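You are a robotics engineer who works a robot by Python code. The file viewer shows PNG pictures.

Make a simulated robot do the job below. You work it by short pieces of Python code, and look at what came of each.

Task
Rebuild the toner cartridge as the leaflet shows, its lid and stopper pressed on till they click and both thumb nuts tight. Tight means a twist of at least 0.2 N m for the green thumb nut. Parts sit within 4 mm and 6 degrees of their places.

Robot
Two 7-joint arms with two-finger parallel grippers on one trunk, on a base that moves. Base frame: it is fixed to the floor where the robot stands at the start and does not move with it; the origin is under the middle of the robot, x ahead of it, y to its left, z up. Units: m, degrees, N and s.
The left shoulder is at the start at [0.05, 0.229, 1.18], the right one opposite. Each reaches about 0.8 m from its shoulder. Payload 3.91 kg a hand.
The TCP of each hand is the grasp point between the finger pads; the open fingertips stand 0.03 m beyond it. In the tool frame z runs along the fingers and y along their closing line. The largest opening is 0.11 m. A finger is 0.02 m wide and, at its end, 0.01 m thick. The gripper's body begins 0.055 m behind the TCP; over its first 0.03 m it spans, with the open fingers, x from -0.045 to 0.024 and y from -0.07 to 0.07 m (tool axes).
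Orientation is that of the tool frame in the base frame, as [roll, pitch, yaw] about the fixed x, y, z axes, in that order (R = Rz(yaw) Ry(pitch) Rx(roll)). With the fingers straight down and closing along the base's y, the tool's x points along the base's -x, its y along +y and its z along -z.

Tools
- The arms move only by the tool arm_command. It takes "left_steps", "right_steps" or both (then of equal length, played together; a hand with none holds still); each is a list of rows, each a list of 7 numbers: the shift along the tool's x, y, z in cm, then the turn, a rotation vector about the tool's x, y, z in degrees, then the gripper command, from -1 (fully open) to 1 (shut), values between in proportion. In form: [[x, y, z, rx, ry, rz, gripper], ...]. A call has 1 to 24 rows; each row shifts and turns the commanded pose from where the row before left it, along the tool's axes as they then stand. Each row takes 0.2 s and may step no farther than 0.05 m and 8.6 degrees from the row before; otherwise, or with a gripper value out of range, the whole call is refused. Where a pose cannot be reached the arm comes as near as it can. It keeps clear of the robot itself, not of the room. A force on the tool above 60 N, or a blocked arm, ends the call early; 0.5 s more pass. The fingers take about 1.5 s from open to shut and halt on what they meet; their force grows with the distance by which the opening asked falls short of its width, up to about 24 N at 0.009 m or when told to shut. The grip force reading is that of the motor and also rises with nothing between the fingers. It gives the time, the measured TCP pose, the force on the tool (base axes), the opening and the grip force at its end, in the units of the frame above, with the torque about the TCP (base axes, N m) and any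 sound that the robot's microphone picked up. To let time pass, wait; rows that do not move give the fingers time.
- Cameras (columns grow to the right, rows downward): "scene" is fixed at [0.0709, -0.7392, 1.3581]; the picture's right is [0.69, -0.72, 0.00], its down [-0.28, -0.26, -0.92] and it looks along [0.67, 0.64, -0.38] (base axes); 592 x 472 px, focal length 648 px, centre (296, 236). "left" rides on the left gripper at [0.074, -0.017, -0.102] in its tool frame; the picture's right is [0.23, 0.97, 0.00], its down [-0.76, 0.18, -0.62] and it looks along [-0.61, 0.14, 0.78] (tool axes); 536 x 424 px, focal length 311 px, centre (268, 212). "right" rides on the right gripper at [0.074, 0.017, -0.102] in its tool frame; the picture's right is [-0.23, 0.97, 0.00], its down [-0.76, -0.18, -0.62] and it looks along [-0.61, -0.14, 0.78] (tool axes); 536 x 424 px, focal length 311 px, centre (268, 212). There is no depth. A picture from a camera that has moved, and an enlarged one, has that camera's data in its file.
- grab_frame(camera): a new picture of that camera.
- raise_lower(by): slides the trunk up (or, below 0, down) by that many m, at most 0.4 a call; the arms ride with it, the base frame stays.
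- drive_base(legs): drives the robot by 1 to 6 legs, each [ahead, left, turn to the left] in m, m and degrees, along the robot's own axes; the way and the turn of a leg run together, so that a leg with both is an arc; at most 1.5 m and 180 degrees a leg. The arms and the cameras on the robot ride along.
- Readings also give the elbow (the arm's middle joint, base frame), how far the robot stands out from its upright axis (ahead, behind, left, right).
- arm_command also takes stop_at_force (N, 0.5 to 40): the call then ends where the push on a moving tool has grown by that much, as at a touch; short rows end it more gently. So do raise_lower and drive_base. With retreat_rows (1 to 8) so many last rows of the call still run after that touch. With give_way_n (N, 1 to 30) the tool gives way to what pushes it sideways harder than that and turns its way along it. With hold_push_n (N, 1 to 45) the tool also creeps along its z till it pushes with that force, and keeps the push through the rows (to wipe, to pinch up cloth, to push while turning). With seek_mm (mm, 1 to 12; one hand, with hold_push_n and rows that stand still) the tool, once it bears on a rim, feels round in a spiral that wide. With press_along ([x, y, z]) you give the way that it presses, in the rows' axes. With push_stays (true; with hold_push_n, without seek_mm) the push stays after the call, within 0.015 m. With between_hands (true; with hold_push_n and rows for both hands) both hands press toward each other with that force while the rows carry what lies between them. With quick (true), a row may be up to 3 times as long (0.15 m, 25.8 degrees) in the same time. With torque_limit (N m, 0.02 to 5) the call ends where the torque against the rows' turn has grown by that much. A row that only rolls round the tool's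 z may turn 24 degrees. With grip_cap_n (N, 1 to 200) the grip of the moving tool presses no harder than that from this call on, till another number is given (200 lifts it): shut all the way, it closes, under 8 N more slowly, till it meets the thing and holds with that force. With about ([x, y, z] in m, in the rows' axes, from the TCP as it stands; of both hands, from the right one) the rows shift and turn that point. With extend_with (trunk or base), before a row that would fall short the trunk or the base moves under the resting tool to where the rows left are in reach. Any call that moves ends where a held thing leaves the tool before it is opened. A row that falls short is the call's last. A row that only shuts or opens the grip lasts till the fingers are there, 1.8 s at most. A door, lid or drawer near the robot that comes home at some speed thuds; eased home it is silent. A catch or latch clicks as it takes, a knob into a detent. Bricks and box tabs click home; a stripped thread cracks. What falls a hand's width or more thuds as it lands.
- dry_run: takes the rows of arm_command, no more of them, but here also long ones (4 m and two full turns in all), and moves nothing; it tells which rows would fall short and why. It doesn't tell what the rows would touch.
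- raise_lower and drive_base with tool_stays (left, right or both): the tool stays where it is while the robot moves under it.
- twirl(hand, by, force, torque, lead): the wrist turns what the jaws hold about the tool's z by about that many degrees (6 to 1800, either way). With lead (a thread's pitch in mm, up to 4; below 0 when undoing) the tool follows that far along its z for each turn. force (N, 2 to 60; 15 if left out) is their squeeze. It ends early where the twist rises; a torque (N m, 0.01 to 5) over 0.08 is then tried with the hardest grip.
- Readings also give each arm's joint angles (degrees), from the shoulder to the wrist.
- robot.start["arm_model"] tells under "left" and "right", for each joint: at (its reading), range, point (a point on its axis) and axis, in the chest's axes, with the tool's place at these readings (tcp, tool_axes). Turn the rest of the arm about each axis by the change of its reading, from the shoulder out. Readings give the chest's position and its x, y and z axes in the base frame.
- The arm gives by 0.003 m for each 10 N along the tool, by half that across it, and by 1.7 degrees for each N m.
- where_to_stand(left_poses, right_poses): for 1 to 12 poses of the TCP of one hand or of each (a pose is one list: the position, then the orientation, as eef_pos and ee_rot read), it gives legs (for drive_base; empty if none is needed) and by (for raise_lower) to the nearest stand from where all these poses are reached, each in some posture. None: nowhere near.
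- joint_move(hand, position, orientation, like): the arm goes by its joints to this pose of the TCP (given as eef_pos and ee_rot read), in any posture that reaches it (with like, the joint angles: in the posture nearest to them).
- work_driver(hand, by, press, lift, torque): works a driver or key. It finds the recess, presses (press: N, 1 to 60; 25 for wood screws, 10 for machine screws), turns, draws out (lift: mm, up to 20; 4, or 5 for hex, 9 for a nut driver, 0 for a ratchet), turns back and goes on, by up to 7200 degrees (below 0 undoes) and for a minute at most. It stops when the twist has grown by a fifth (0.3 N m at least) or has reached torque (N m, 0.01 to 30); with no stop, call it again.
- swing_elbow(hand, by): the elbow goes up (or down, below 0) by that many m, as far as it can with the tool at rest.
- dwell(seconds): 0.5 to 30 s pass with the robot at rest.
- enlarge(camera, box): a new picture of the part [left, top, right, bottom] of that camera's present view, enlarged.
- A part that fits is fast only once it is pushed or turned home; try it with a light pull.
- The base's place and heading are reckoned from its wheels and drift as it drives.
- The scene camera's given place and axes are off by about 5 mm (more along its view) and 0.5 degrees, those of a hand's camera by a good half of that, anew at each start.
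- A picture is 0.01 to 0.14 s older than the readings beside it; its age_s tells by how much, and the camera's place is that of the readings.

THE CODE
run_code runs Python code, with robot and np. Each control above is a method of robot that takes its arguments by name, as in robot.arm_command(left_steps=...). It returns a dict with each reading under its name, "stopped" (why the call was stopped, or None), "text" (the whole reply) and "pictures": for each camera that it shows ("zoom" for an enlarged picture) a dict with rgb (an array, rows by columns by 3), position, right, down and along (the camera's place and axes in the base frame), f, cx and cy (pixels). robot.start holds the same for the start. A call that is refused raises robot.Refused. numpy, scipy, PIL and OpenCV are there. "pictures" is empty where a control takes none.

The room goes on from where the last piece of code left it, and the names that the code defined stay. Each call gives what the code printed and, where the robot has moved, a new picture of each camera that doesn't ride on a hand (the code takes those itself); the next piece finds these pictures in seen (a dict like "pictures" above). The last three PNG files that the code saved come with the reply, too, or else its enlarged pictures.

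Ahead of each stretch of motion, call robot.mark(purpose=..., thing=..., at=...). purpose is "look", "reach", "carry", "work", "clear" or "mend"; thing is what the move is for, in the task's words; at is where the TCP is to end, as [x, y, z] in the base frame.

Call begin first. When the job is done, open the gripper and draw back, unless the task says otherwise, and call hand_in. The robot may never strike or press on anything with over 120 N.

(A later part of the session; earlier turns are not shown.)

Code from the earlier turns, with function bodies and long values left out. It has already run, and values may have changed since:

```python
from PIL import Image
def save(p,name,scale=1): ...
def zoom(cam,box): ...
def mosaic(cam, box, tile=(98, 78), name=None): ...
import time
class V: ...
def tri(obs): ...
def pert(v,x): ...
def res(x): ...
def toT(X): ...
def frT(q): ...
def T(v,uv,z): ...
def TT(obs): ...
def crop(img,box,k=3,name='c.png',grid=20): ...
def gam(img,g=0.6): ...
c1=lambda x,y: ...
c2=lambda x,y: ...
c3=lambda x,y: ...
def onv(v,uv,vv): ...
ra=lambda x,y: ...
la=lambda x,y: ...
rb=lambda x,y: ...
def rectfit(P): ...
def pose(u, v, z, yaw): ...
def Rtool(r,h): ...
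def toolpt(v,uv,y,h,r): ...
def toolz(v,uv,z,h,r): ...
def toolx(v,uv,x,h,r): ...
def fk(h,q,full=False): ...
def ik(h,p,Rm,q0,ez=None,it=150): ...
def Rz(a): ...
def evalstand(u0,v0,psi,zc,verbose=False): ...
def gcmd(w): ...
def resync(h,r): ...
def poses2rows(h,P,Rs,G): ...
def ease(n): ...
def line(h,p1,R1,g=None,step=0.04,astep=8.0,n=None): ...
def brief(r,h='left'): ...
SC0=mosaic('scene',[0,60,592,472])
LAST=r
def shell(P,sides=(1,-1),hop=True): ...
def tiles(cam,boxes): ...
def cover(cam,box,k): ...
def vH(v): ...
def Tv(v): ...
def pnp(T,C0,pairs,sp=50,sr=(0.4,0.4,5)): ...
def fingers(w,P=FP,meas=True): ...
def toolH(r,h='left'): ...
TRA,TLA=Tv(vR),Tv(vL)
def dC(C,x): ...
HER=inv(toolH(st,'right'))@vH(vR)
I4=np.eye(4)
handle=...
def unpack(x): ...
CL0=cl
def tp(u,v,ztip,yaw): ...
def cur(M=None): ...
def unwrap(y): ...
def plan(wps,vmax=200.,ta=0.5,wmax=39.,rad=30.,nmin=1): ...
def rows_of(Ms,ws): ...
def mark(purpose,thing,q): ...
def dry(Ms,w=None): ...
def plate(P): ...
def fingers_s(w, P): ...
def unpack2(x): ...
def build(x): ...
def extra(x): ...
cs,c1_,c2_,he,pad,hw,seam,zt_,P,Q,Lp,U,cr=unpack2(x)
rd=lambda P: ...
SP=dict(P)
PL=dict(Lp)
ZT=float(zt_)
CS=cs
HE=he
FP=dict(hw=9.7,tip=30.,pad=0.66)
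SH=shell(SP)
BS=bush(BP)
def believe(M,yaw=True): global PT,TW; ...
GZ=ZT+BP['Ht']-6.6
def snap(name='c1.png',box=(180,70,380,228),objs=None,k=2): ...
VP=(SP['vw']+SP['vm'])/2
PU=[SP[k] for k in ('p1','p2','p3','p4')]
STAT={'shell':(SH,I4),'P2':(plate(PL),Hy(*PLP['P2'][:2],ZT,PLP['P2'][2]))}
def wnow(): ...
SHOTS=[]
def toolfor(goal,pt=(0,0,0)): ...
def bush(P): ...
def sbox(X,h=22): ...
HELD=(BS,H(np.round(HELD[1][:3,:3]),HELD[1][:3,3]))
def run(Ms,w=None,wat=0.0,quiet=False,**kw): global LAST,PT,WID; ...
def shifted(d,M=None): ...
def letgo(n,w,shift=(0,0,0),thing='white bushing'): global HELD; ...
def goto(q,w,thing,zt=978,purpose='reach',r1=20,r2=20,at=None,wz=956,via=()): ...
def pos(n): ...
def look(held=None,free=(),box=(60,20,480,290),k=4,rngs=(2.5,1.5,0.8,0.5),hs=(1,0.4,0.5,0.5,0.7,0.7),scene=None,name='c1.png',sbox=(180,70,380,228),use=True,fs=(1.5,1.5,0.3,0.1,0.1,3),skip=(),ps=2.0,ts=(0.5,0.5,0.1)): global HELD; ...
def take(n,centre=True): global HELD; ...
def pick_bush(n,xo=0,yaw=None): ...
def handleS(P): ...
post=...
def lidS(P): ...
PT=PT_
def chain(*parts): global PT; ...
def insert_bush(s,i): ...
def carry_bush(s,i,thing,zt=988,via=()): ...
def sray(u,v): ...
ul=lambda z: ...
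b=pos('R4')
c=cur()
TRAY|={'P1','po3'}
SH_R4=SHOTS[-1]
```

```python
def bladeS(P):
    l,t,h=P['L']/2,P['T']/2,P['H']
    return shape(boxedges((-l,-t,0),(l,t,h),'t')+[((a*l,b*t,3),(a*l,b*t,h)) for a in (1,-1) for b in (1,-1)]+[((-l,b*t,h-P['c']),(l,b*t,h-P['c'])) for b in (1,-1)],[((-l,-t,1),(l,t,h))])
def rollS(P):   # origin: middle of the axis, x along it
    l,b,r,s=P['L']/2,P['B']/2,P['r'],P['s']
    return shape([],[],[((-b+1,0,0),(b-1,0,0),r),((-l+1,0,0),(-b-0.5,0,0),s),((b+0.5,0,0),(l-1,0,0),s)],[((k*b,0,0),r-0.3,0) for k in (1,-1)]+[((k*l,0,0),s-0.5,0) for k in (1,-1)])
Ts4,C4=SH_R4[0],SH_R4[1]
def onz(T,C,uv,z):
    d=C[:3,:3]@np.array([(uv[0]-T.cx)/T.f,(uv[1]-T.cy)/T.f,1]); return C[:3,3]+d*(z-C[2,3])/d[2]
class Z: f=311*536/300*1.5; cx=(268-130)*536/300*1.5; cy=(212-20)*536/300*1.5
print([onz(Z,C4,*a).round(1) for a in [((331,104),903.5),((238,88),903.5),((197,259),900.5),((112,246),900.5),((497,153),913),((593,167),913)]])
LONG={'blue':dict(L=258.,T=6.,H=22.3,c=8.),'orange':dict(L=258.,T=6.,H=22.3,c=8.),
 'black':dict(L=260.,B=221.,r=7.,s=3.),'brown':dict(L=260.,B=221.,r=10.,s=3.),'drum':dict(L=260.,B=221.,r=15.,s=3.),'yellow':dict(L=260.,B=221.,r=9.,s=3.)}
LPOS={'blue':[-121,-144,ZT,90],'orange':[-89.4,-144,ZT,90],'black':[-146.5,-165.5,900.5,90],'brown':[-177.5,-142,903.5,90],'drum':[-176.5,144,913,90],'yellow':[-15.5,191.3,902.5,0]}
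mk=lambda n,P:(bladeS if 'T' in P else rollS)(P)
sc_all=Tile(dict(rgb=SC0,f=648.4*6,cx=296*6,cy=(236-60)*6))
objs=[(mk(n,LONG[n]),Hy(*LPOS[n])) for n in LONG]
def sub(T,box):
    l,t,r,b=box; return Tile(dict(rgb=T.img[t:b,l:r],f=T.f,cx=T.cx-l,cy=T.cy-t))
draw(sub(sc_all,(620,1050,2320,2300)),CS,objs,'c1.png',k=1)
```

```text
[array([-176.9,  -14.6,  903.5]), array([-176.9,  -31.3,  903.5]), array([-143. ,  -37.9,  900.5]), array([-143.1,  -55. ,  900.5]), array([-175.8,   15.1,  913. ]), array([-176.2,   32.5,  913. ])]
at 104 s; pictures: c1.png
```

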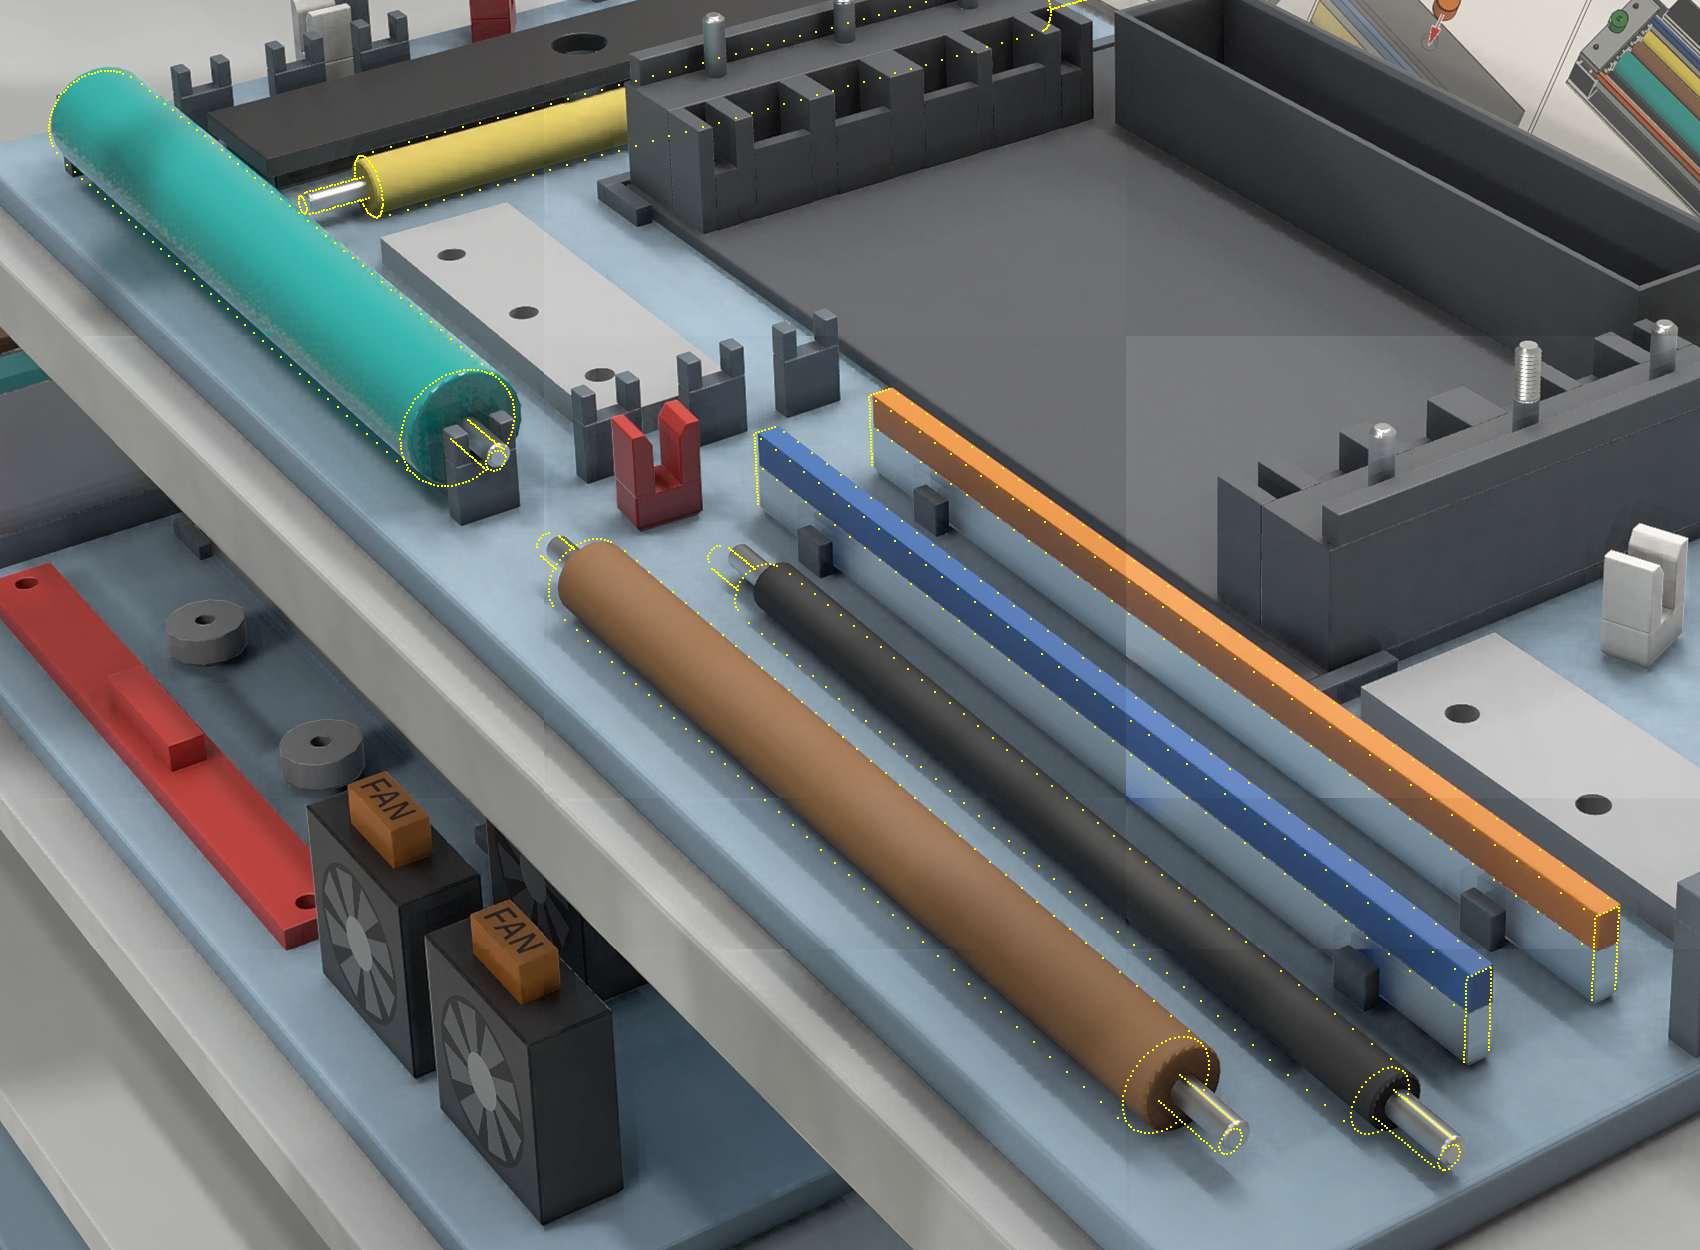

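```python
LONG['black'].update(L=257.5,B=223.,r=6.2); LONG['brown'].update(L=257.5,B=223.,r=9.2); LONG['drum'].update(L=257.5,B=223.); LONG['yellow'].update(L=257.5,B=223.,r=8.2)
LPOS.update(black=[-144.5,-166.2,899.7,89.4],brown=[-176.3,-143,902.7,89.9],drum=[-176,143.8,913.5,90],yellow=[-15.5,191.3,901.7,0])
ln=list(LONG)
def un3(x):
    i=24; D={};Ps={}
    for n in ln:
        k=list(LONG[n]); D[n]=dict(zip(k,x[i:i+4])); Ps[n]=x[i+4:i+8]; i+=8
    return dC(CS,x[:6]),dC(C4,x[6:12]),dC(cr,x[12:18]),dC(CL0,x[18:24]),D,Ps
fx=[(n,)+STAT[n] for n in ('shell','P1','P2','po3','lid','hL','po1','po2')]
def build(x):
    cs,c4,cr_,cl,D,Ps=un3(x); ob=fx+[(n,mk(n,D[n]),Hy(*Ps[n])) for n in ln]
    return [([sc_all],cs,ob,[(handle,I4)]),(Ts4,c4,ob,[(SH_R4[3],SH_R4[4])]),([TRA],cr_,ob,[(fingers(108),cr_@inv(HER))]),([TLA],cl,ob,[(fingers(108),cl@inv(HE))])]
def extra(x):
    D,Ps=un3(x)[4:]; return np.array([(Ps[n][2]-ZT-D[n].get('r',0))/0.2 for n in ln if n!='drum']+[(D[n]['L']-D['brown']['L'])/0.3 for n in ('black','drum','yellow')]+[(D[n]['B']-D['brown']['B'])/0.5 for n in ('black','drum','yellow')])
x0=np.r_[np.zeros(24),np.concatenate([list(LONG[n].values())+list(LPOS[n]) for n in ln])]
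sig=np.r_[[.5,.5,.5,.03,.03,.03],np.tile([1,1,1,.15,.15,.15],3),np.tile([1.5,1.5,1,1,2,2,1,1],6)]
t0=time.time(); x,sd,info=fit(build,x0,sig,rngs=(2.0,1.2,0.7),step=2.0,extra=extra); print(time.time()-t0)
cs,c4,cr_,cl,D,Ps=un3(x); print(x[:24].round(2))
for n in ln: print(n,rd(D[n]),Ps[n].round(2),[i[n] for i in info])
objs=[(mk(n,D[n]),Hy(*Ps[n])) for n in ln]
draw(sub(sc_all,(1120,1400,2320,2300)),cs,objs,'c1.png',k=1)
```

```text
64.40398573875427
[-1.07 -0.2   0.28 -0.05 -0.07 -0.02  0.67 -0.23 -0.37  0.15  0.12  0.03  0.55  2.33  0.06 -0.2   0.04 -0.15  1.51  0.87 -1.1  -0.24  0.11  0.05]
blue {'L': 258.07, 'T': 5.62, 'H': 22.39, 'c': 8.59} [-120.43 -144.19  893.47   90.08] [(148, 0.03), (41, 0.07), (142, 0.09), (0, 0)]
orange {'L': 258.06, 'T': 5.81, 'H': 22.26, 'c': 8.48} [ -88.62 -144.14  893.46   90.05] [(151, 0.05), (40, 0.04), (142, 0.05), (0, 0)]
black {'L': 256.77, 'B': 224.13, 'r': 5.95, 's': 2.97} [-143.46 -166.34  899.87   89.48] [(147, 0.2), (69, 0.04), (156, 0.08), (0, 0)]
brown {'L': 256.64, 'B': 224.25, 'r': 8.98, 's': 3.01} [-176.02 -143.08  902.83   90.16] [(153, 0.15), (73, 0.11), (155, 0.09), (0, 0)]
drum {'L': 256.64, 'B': 224.1, 'r': 14.81, 's': 3.03} [-175.63  143.85  913.3    90.05] [(156, 0.1), (96, 0.11), (115, 0.1), (165, 0.07)]
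yellow {'L': 256.75, 'B': 223.51, 'r': 7.92, 's': 2.77} [-16.02 191.52 901.87   0.18] [(99, 0.24), (9, 0.13), (26, 0.19), (118, 0.08)]
at 104 s; pictures: c1.png
```

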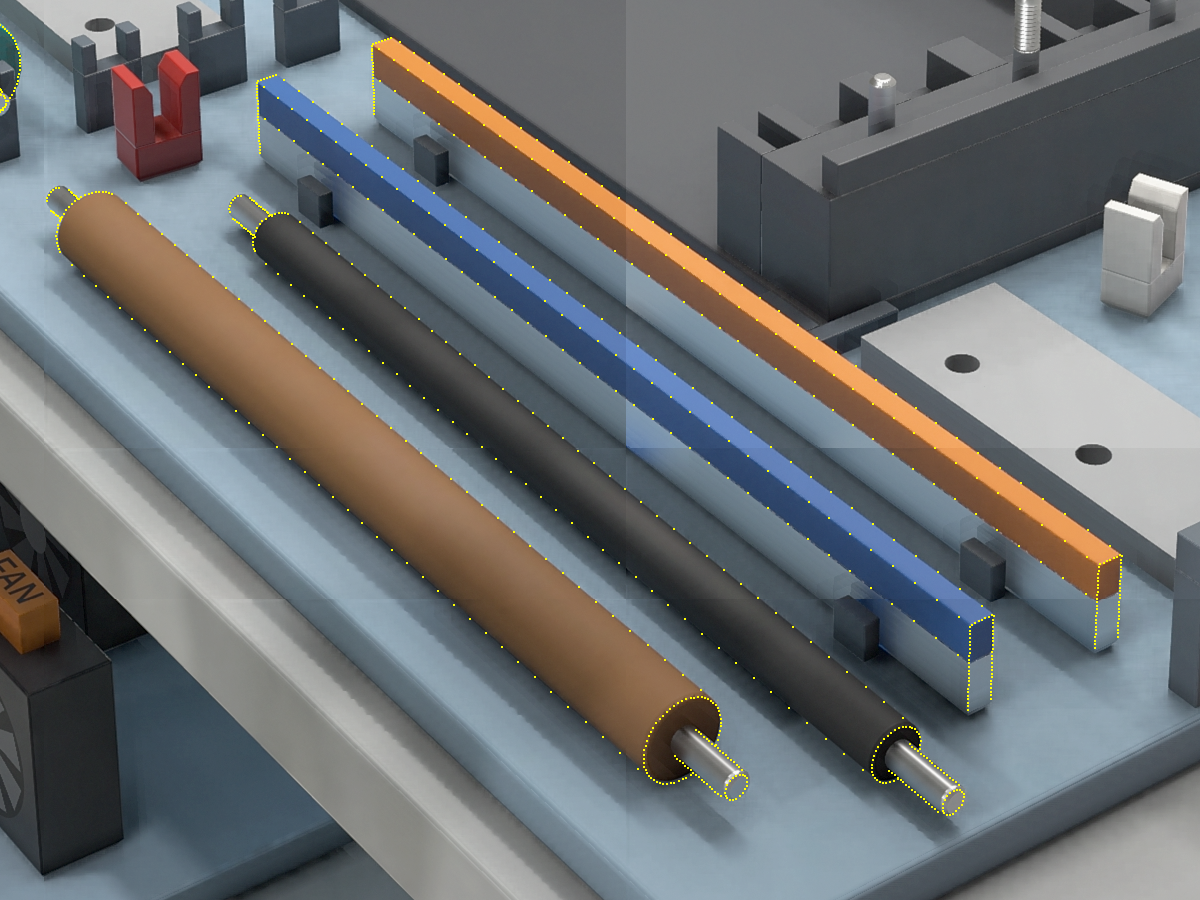

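```python
for n in ln:
    LONG[n]=dict(D[n]); p=Ps[n].copy(); p[0]-=0.4
    if 'T' in D[n]: LONG[n].update(T=5.8,H=22.3,c=8.5)
    else: LONG[n].update(s=3.0,B=224.1)
    STAT[n]=(mk(n,LONG[n]),Hy(*p)); TRAY.add(n)
letgo('R4',15,(0,0.7,0),'red bushing')
b=pos('blue'); goto((b[0],b[1],932,b[3]),15,'blue blade',at=(b[0],b[1],907.3),zt=970)
# seated bushings: nominal places
for n,(s_,i) in dict(W4=(1,3),W3=(1,2),W1=(1,1),W2=(1,0),R1=(-1,3),R3=(-1,2),R2=(-1,1),R4=(-1,0)).items(): STAT[n]=(BS,Hy(PU[i],VP if s_>0 else -VP+0.3,911.6,0))
SB=[190,290,390,440]
look(free=['blue'],rngs=(3,2,1.2,0.8,0.5),scene=SB,box=(40,0,500,290),sbox=(100,0,450,277),fs=(1,1,0.3,0.3,0.05,0.3)); print(LAST['left_joint angles'])
```

```text
t 104.7 cmd [ -37.3 -124.   931.7   -0.1] read [ -37.3 -126.7  930.9    0.1] F [-0.9  1.8  0.2] Tz -0.01 w 14.5 gf 0.1
t 108.3 cmd [-120.8 -144.2  932.    90.1] read [-120.3 -146.4  932.    90.3] F [ 0.9  0.3 -0.4] Tz 0.0 w 14.6 gf 0.0
tool [-120.51 -144.29  930.75   90.08] d [ 0.32 -0.1  -1.25  0.14 -0.13  0.  ] sd [0.11 0.13 0.1 ] tray [0.17 0.12 0.05] [{'shell': (199, 0.11), 'P2': (49, 0.04), 'R2': (3, 0.36), 'blue': (50, 0.05), 'orange': (42, 0.06), 'black': (45, 0.14), 'brown': (41, 0.12), 'R4': (78, 0.2)}, {'shell': (321, 0.06), 'P2': (123, 0.29), 'R1': (37, 0.33), 'R3': (55, 0.16), 'R2': (70, 0.11), 'P1': (51, 0.12), 'po3': (62, 0.25), 'blue': (153, 0.07), 'orange': (128, 0.07), 'black': (153, 0.11), 'brown': (155, 0.12), 'R4': (64, 0.33)}]
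blue [-120.43 -144.21  893.42    0.15   -0.02   90.08]
[65.1, 50.9, -80.4, 118.7, -108.4, 88.9, 1.3]
at 108 s; pictures: scene, c1.png
```

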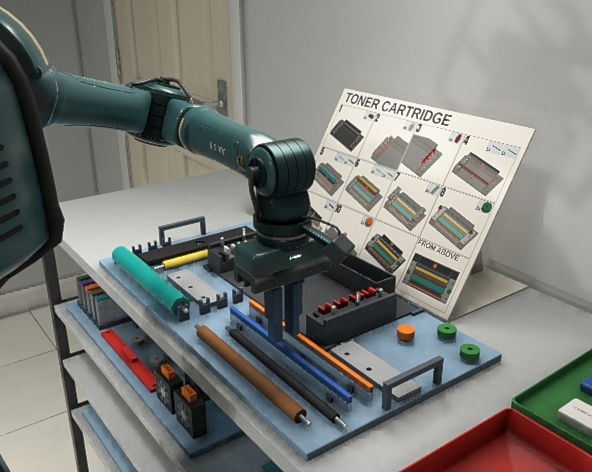

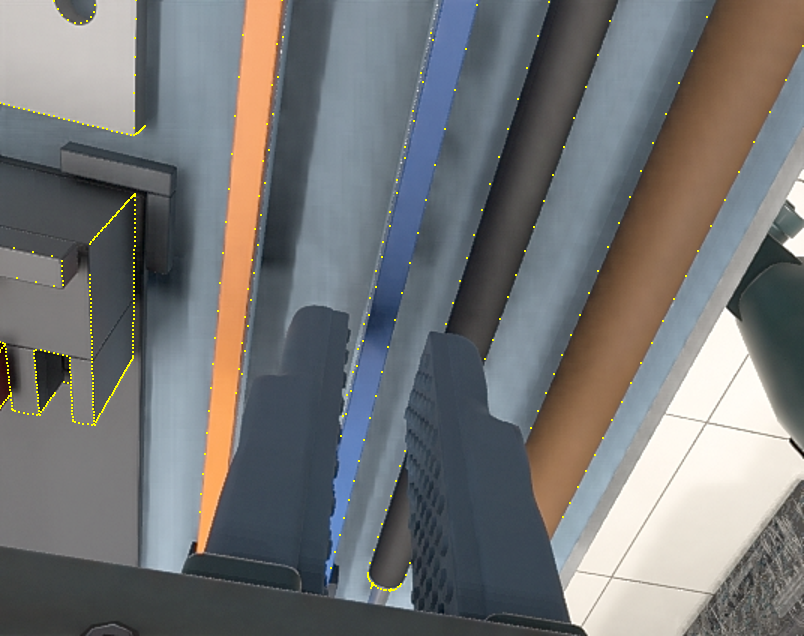

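```python
def pick_long(n,z,force=200,zh=None):
    b=pos(n); c=cur()
    r=run(plan([(b[0],b[1],zh if zh else c[2]-8,b[3],4),(b[0],b[1],z,b[3])],vmax=40,ta=0.4),stop_at_force=4)
    if r['stopped']: return False
    r=run([PT],0,grip_cap_n=force); take(n); return True
def carry_long(goal,thing,zt,zend,via=(),slow=12):
    c=cur(); g=toolfor(goal); mark('carry',thing,(g[0],g[1],zend))
    Ms=chain(([(c[0],c[1],c[2]+slow,c[3])],dict(vmax=40,ta=0.2)),([(c[0],c[1],zt,c[3],25),*via,(g[0],g[1],zt,g[3],18),g],dict(vmax=160,ta=0.5)))
    return run(Ms)
SL=[195,205,420,345]
HL=(1,0.3,0.6,1.0,0.6,0.5)
if pick_long('blue',907.5):
    carry_long((SP['s2'],0,936,90),'blue blade',986,935.5)
    look(HELD,scene=SL,hs=HL,rngs=(3,2,1.2,0.8,0.5),box=(40,0,500,290),sbox=(100,0,450,277))
    print(ap(PT@HELD[1],[(-129,0,0),(129,0,0)]).round(2))
```

```text
t 109.8 cmd [-120.4 -144.2  907.5   90.1] read [-120.2 -147.3  908.5   90.2] F [-0.4  0.5  0.3] Tz 0.01 w 14.6 gf 0.0
t 110.4 cmd [-120.4 -144.2  907.5   90.1] read [-120.1 -147.4  908.5   90.2] F [ 1.1 -0.3  0. ] Tz 0.01 w 5.3 gf 24.2
t 114.0 cmd [ 56.4  -0.  950.1  90. ] read [ 56.5  -2.  949.7  90.2] F [ 0.9  1.  -0.2] Tz 0.0 w 5.0 gf 24.2
tool [ 54.55  -0.79 948.68  89.89] d [-1.88 -0.79 -1.41  0.29 -0.05 -0.11] sd [0.13 0.3  0.25] tray [ 0.25  0.1  -0.  ] [{'shell': (81, 0.13), 'P1': (100, 0.08), 'orange': (7, 0.25), 'drum': (5, 0.27), 'held': (29, 0.06)}, {'shell': (1067, 0.12), 'P2': (14, 0.05), 'W4': (82, 0.14), 'W3': (87, 0.24), 'W2': (92, 0.23), 'hL': (19, 0.29), 'lid': (63, 0.1), 'W1': (88, 0.19), 'R1': (67, 0.33), 'R3': (53, 0.19), 'R2': (70, 0.13), 'P1': (68, 0.1), 'po3': (67, 0.11), 'orange': (80, 0.04), 'black': (41, 0.21), 'brown': (31, 0.29), 'yellow': (9, 0.51), 'R4': (63, 0.26), 'held': (146, 0.06)}]
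held [ 54.77  -1.34 934.59  -0.27  -0.06  90.03] d [-0.78 -0.18 -0.01 -0.22  0.23  0.14] sd [0.32 0.16 0.21 0.44 0.11 0.08]
[[  54.84 -130.34  934.45]
 [  54.69  127.66  934.72]]
at 114 s; pictures: scene, c1.png
```

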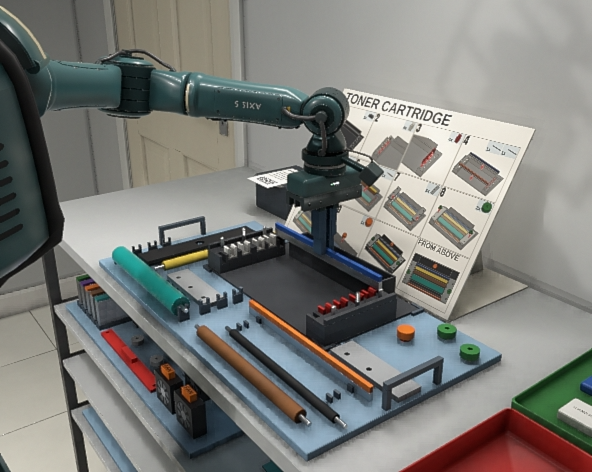

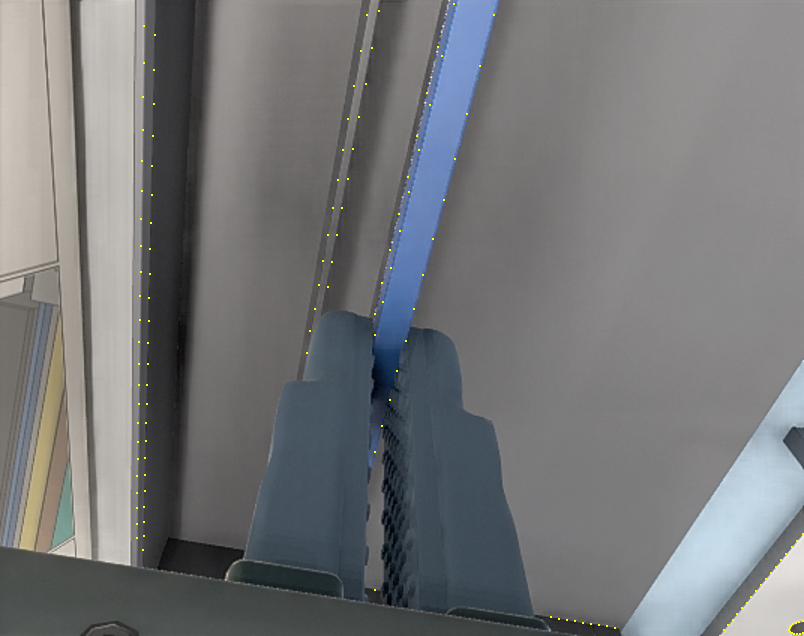

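```python
def ends(X1,X2,name='c2.png',h=14,objs=None):
    ims=[]
    ob=objs or (list(STAT.values())+([(HELD[0],PT@HELD[1])] if HELD else []))
    for X in (X1,X2):
        T_=Tile(zoom('scene',sbox(X))); u,v=T_.px(nrm(CS,np.array(X,float))); u=int(np.clip(u,130,462)); v=int(np.clip(v,130,342))
        ims.append(np.array(draw(sub(T_,(u-130,v-130,u+130,v+130)),CS,ob,None,k=3,occ=[(fingers(wnow(),FP,False),PT)],g=0.6)))
    Image.fromarray(np.hstack(ims)).save(name)
ends((56,125,936),(56,-125,936))
draw(Tile(zoom('left',[130,0,330,158])),PT@HE,[(SH,I4),(HELD[0],PT@HELD[1])],'c1.png',k=2,occ=[(fingers(5,FP,False),PT)])
```

```text
at 114 s; pictures: c2.png, c1.png
```

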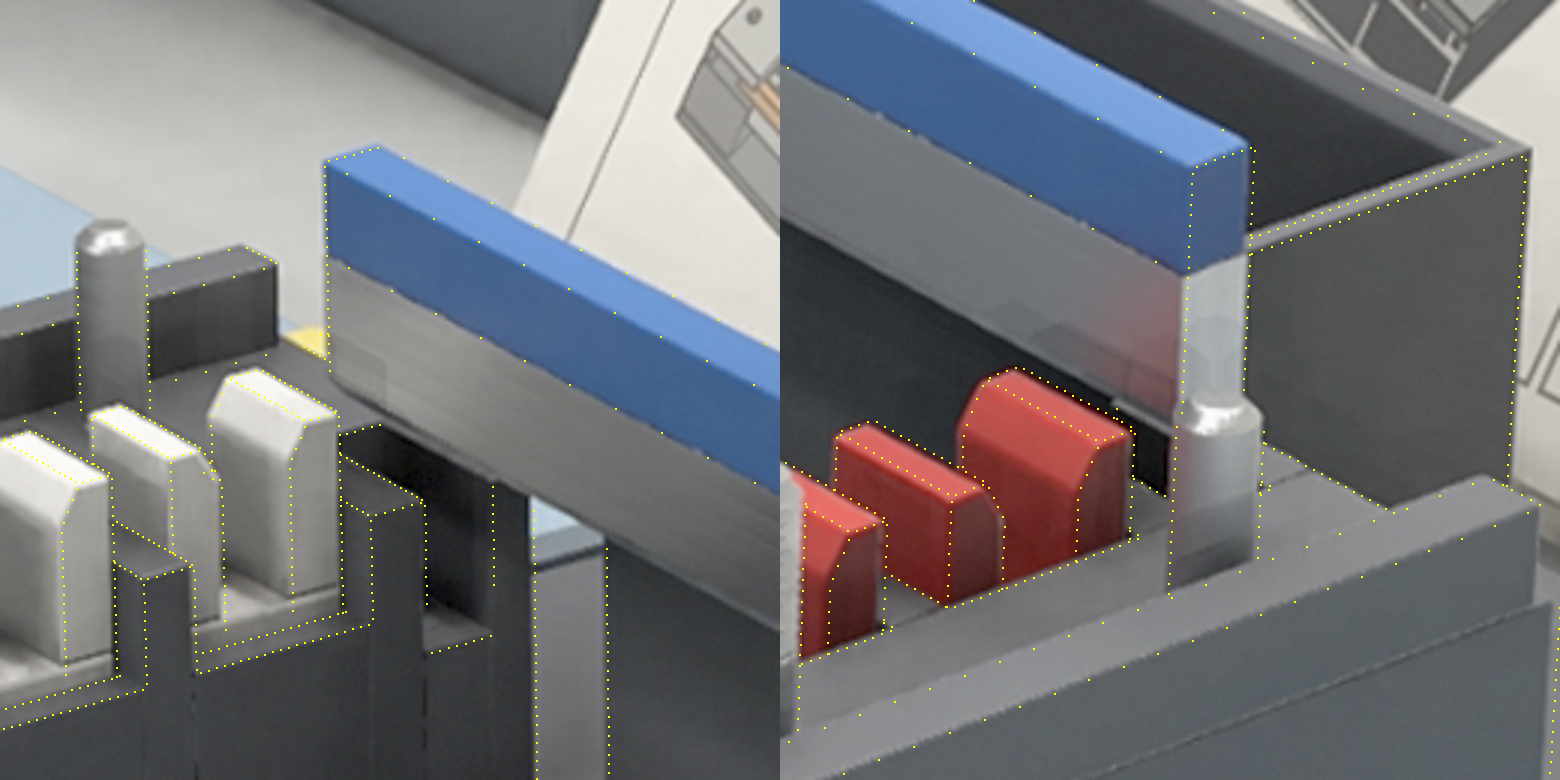

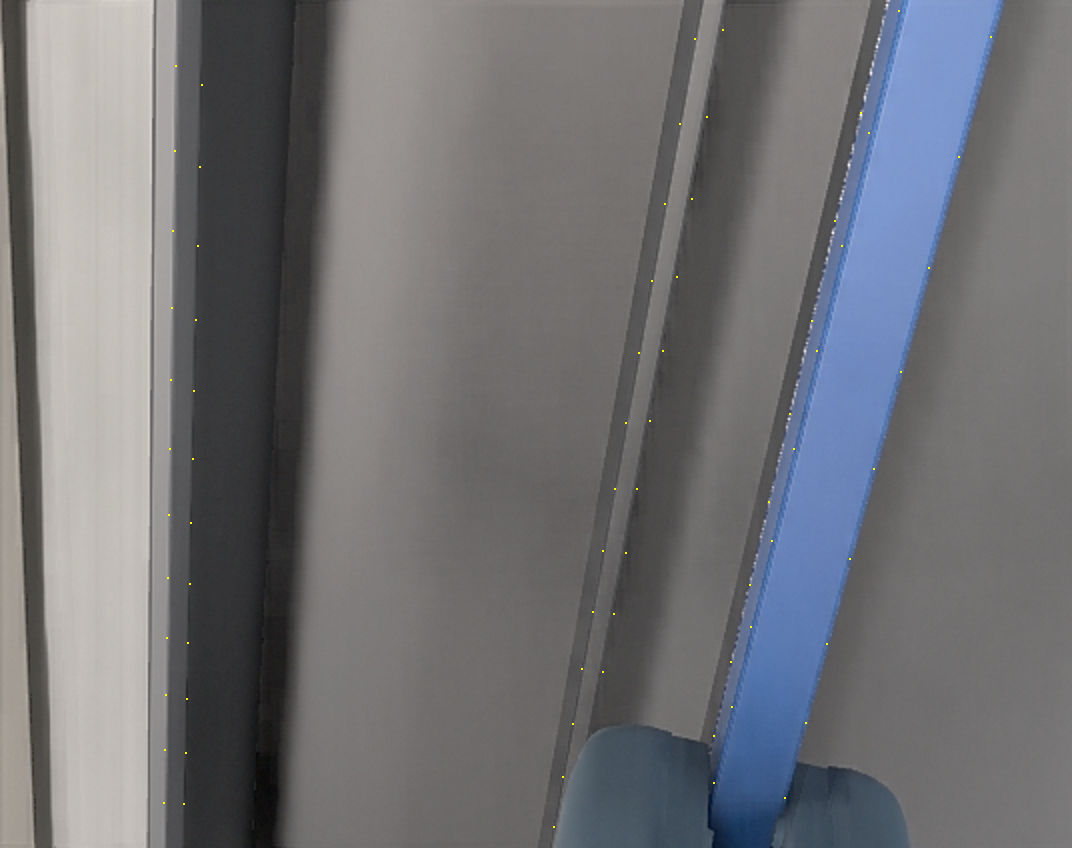

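```python
g=toolfor((SP['s2'],0,932.8,90)); g2=g.copy(); g2[2]=935.2
r=run(plan([(*g,1.2),g2],vmax=16,ta=0.35),stop_at_force=4)
look(HELD,scene=SL,hs=HL,rngs=(1.5,0.8,0.5),box=(40,0,500,290),name=None)
print(ap(PT@HELD[1],[(-129,0,0),(129,0,0)]).round(2)); ends((56,125,930),(56,-125,930))
```

```text
t 115.6 cmd [ 56.2   0.6 935.2  89.9] read [ 56.9  -0.1 937.6  90.1] F [ 0.4 -0.1 -0.2] Tz -0.02 w 5.0 gf 23.8
tool [ 56.08   0.96 936.28  89.78] d [-0.13  0.41  1.08 -0.08 -0.13 -0.08] sd [0.15 0.39 0.37] tray [ 0.01 -0.02 -0.  ] [{'shell': (62, 0.12), 'P1': (11, 0.31), 'held': (31, 0.08)}, {'shell': (1055, 0.12), 'P2': (14, 0.05), 'W4': (82, 0.11), 'W3': (87, 0.25), 'W2': (92, 0.23), 'hL': (19, 0.3), 'lid': (63, 0.1), 'W1': (87, 0.2), 'R1': (66, 0.33), 'R3': (53, 0.17), 'R2': (70, 0.14), 'P1': (68, 0.1), 'po3': (67, 0.11), 'orange': (80, 0.04), 'black': (41, 0.2), 'brown': (31, 0.29), 'yellow': (9, 0.53), 'R4': (63, 0.25), 'held': (69, 0.2)}]
held [ 56.42   0.84 921.98  -0.62   0.81  89.97] d [ 0.49 -0.01 -0.21 -0.22  0.78  0.06] sd [0.41 0.2  0.31 0.57 0.16 0.1 ]
[[  56.35 -128.15  923.8 ]
 [  56.48  129.82  920.16]]
at 116 s; pictures: scene, c2.png
```

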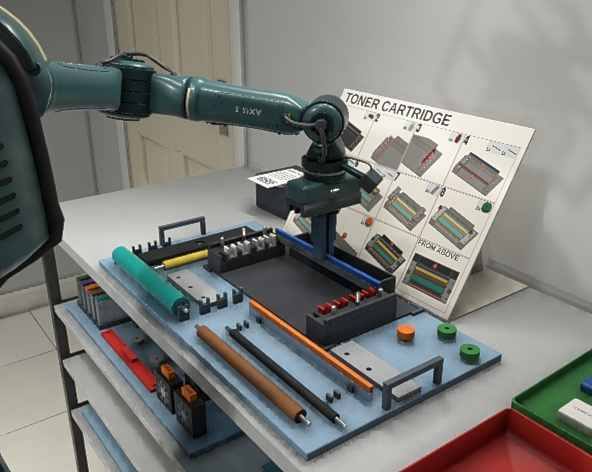

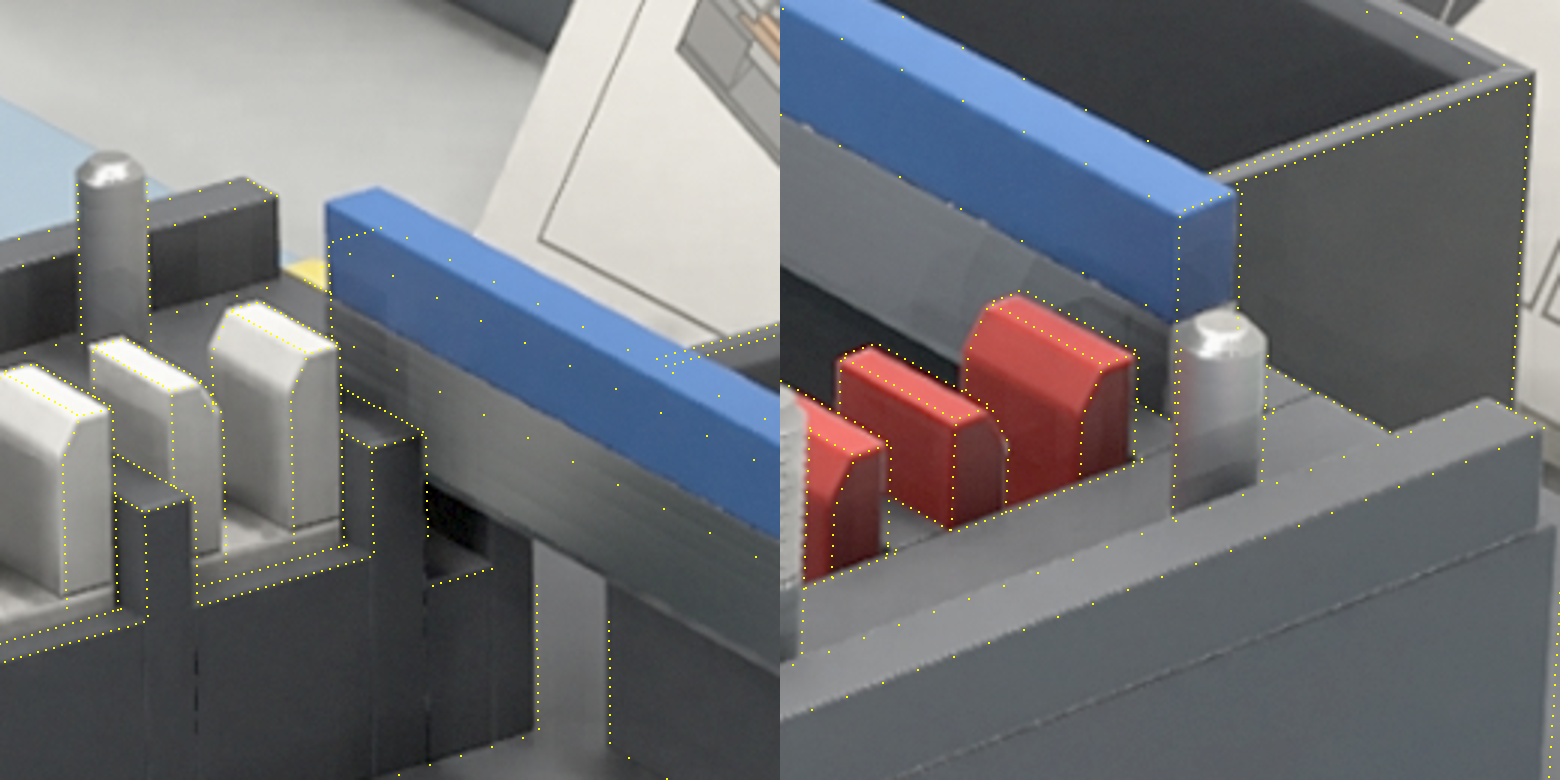

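```python
HELD=(HELD[0],H(np.round(HELD[1][:3,:3]),(-0.7,-0.15,44.1))); P_=PT.copy(); P_[2,3]+=1.3; believe(P_)
HL=(1,0.3,0.4,1.0,0.25,0.3)
look(HELD,scene=SL,hs=HL,rngs=(2,1.2,0.8,0.5),box=(40,0,500,290),name=None)
print(ap(PT@HELD[1],[(-129,0,0),(129,0,0)]).round(2)); ends((56,125,930),(56,-125,930))
print(robot.dwell.__doc__ if hasattr(robot.dwell,'__doc__') else '', LAST['chest position'], LAST['left_joint angles'])
```

```text
tool [ 55.98   1.44 937.63  89.83] d [-0.11  0.48  0.05  0.18  0.01  0.05] sd [0.13 0.33 0.25] tray [-0.   -0.03 -0.  ] [{'shell': (64, 0.12), 'P1': (84, 0.11), 'held': (29, 0.06)}, {'shell': (1062, 0.12), 'P2': (14, 0.03), 'W4': (82, 0.12), 'W3': (87, 0.25), 'W2': (92, 0.23), 'hL': (19, 0.31), 'lid': (63, 0.1), 'W1': (87, 0.2), 'R1': (66, 0.33), 'R3': (53, 0.17), 'R2': (70, 0.14), 'P1': (68, 0.09), 'po3': (67, 0.12), 'orange': (80, 0.03), 'black': (41, 0.21), 'brown': (31, 0.29), 'yellow': (9, 0.55), 'R4': (63, 0.25), 'held': (134, 0.06)}]
held [ 56.2    1.03 923.6   -0.45  -0.06  89.98] d [-1.26 -0.08  0.07 -0.45  0.13  0.16] sd [0.36 0.17 0.2  0.47 0.11 0.08]
[[  56.16 -127.97  923.47]
 [  56.23  130.03  923.73]]
None [0.1518, -0.1728, 1.2486] [67.6, 62.8, -75.7, 86.8, -99.9, 83.8, -42.1]
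at 116 s; pictures: c2.png
```

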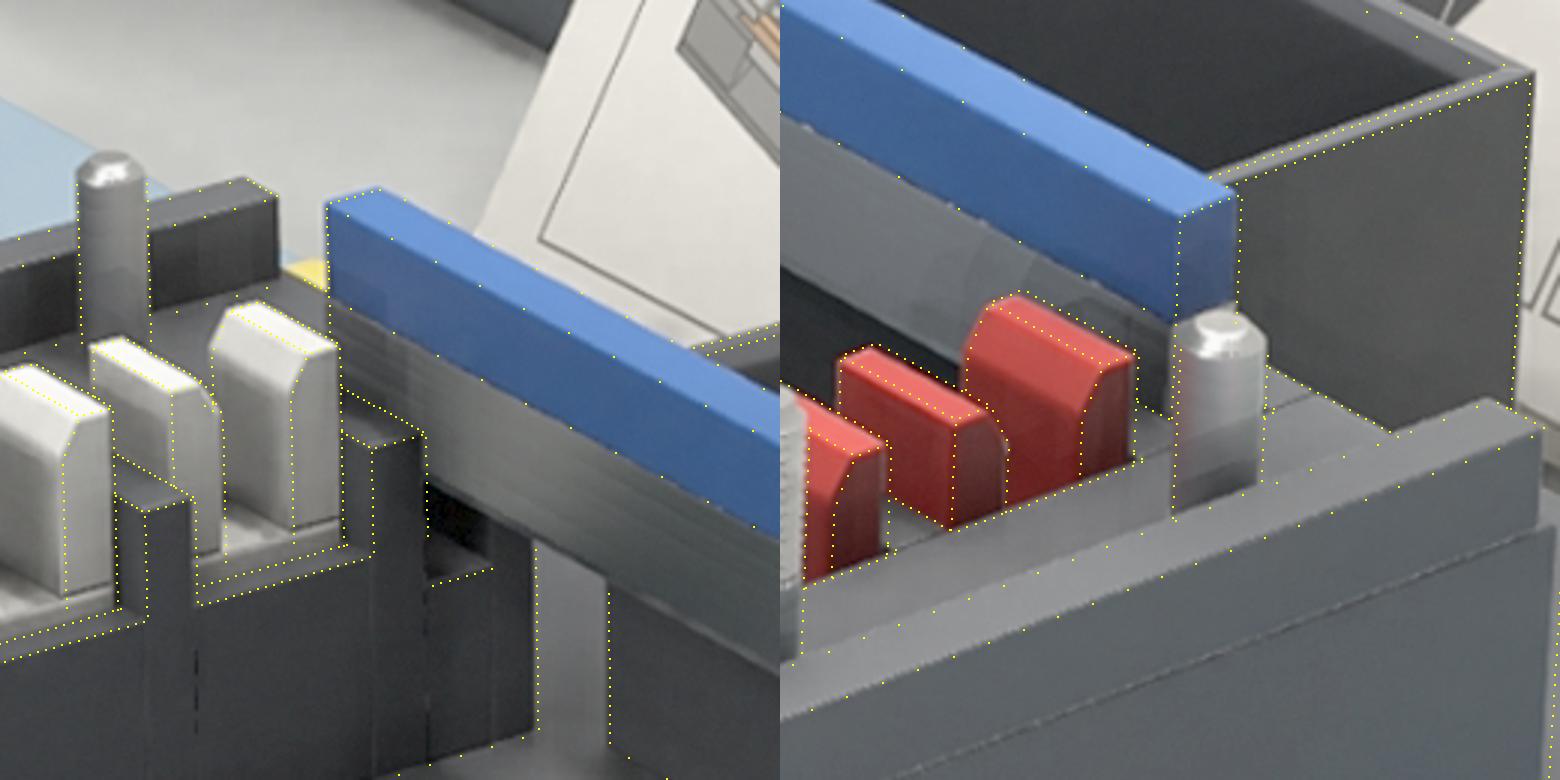

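```python
letgo('blue',13,(0,-0.5,-1.5),'blue blade'); STAT['blue']=(STAT['blue'][0],Hy(56.4,0.5,916,90))
b=pos('orange'); goto((b[0],b[1],930,b[3]),13,'orange blade',at=(b[0],b[1],907.5),zt=975)
look(free=['orange'],rngs=(3,2,1.2,0.8,0.5),scene=SB,box=(40,0,500,290),name=None,fs=(1,1,0.3,0.3,0.05,0.3))
ends((56,125,930),(56,-125,930))
```

```text
t 116.1 cmd [ 56.    0.9 936.1  89.8] read [ 56.4  -0.7 937.1  90.1] F [-0.  -0.6  0.2] Tz -0.01 w 13.0 gf 0.1
t 118.5 cmd [ -88.5 -144.   930.    90.1] read [ -87.9 -146.6  928.2   90.1] F [-0.2  1.4  0.3] Tz 0.02 w 13.0 gf 0.1
tool [ -85.81 -144.45  929.07   90.19] d [ 2.68 -0.42 -0.93  0.03  0.22  0.1 ] sd [0.08 0.14 0.12] tray [-0.14 -0.1   0.  ] [{'shell': (231, 0.12), 'P2': (66, 0.12), 'R3': (20, 0.06), 'R2': (76, 0.21), 'orange': (41, 0.09), 'black': (33, 0.18), 'brown': (29, 0.5), 'R4': (77, 0.28)}, {'shell': (245, 0.09), 'P2': (123, 0.36), 'R1': (38, 0.28), 'R3': (55, 0.2), 'R2': (70, 0.1), 'P1': (51, 0.16), 'po3': (62, 0.24), 'orange': (156, 0.04), 'black': (156, 0.07), 'brown': (154, 0.09), 'R4': (37, 0.28), 'blue': (1, 0.28)}]
orange [ -88.93 -144.31  893.6     0.08   -0.01   90.04]
at 118 s; pictures: scene, c2.png
```

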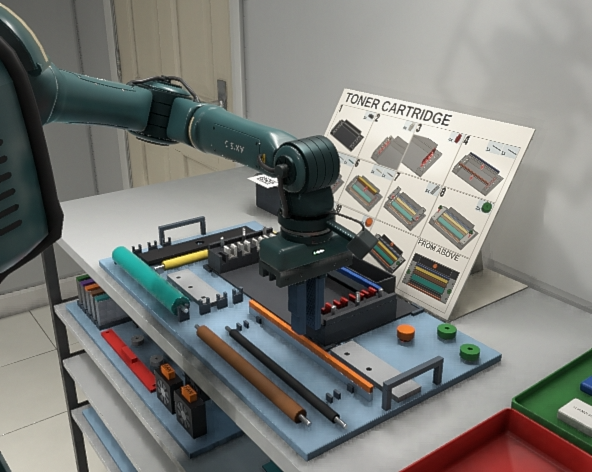

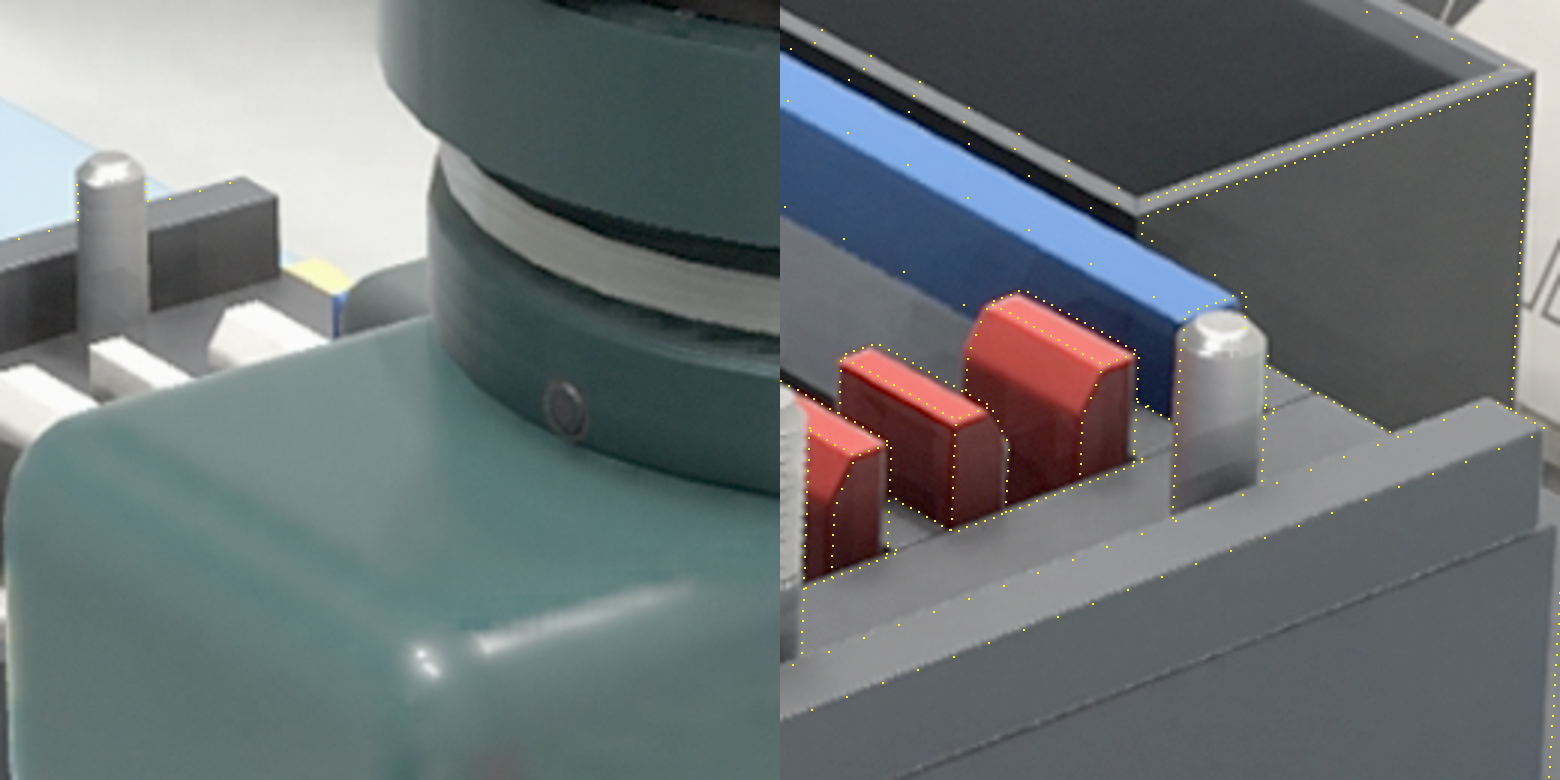

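```python
def hand_occ(): return shape([],[((-46,-64,-128),(26,64,-54.5)),((-40,-40,-240),(40,40,-120)),((62,-35,-135),(100,0,-95))])
_f=fingers
def fingers(w,P=FP,meas=True):
    sh=_f(w,P,meas)
    if not meas: sh['boxes']+=[((-46,-64,-128),(22,64,-70)),((-40,-40,-240),(40,40,-125))]
    return sh
if pick_long('orange',907.5,zh=924):
    carry_long((SP['s1'],0,936,90),'orange blade',984,930,slow=14)
    look(HELD,scene=SL,hs=HL,rngs=(3,2,1.2,0.8,0.5),box=(40,0,500,290),sbox=(100,0,450,277))
    print(ap(PT@HELD[1],[(-129,0,0),(129,0,0)]).round(2)); ends((-56,125,936),(-56,-125,936))
```

```text
t 120.0 cmd [ -88.9 -144.3  907.5   90. ] read [ -89.7 -146.1  907.    90.6] F [ 0.6 -0.2  0.1] Tz -0.02 w 13.0 gf 0.1
t 120.7 cmd [ -88.9 -144.3  907.5   90. ] read [ -89.3 -146.1  907.1   90.6] F [ 1.1 -0.3 -0.2] Tz 0.0 w 5.2 gf 23.9
t 123.5 cmd [-56.2   0.  949.9  90. ] read [-55.4  -1.5 950.5  90.6] F [ 0.2  0.  -0.5] Tz 0.04 w 5.4 gf 23.7
tool [-55.87   0.23 951.35  90.53] d [0.32 0.22 1.45 0.3  0.1  0.53] sd [0.16 0.2  0.11] tray [0.13 0.22 0.04] [{'shell': (30, 0.04), 'P1': (70, 0.04), 'po3': (63, 0.11), 'black': (56, 0.07), 'brown': (39, 0.16), 'drum': (90, 0.17), 'blue': (20, 0.05), 'held': (30, 0.02)}, {'shell': (835, 0.11), 'P2': (15, 0.09), 'hL': (19, 0.29), 'lid': (42, 0.23), 'W1': (58, 0.14), 'R1': (66, 0.32), 'R3': (52, 0.14), 'R2': (69, 0.16), 'P1': (68, 0.07), 'po3': (67, 0.12), 'black': (41, 0.19), 'brown': (31, 0.28), 'yellow': (20, 0.34), 'R4': (54, 0.25), 'blue': (115, 0.55), 'held': (145, 0.05)}]
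held [-55.92   0.23 936.48   0.05  -0.15  90.5 ] d [-0.23 -0.03 -0.98 -0.06  0.15 -0.03] sd [0.26 0.16 0.17 0.44 0.1  0.06]
[[ -54.8  -128.76  936.14]
 [ -57.04  129.23  936.82]]
at 124 s; pictures: scene, c1.png, c2.png
```

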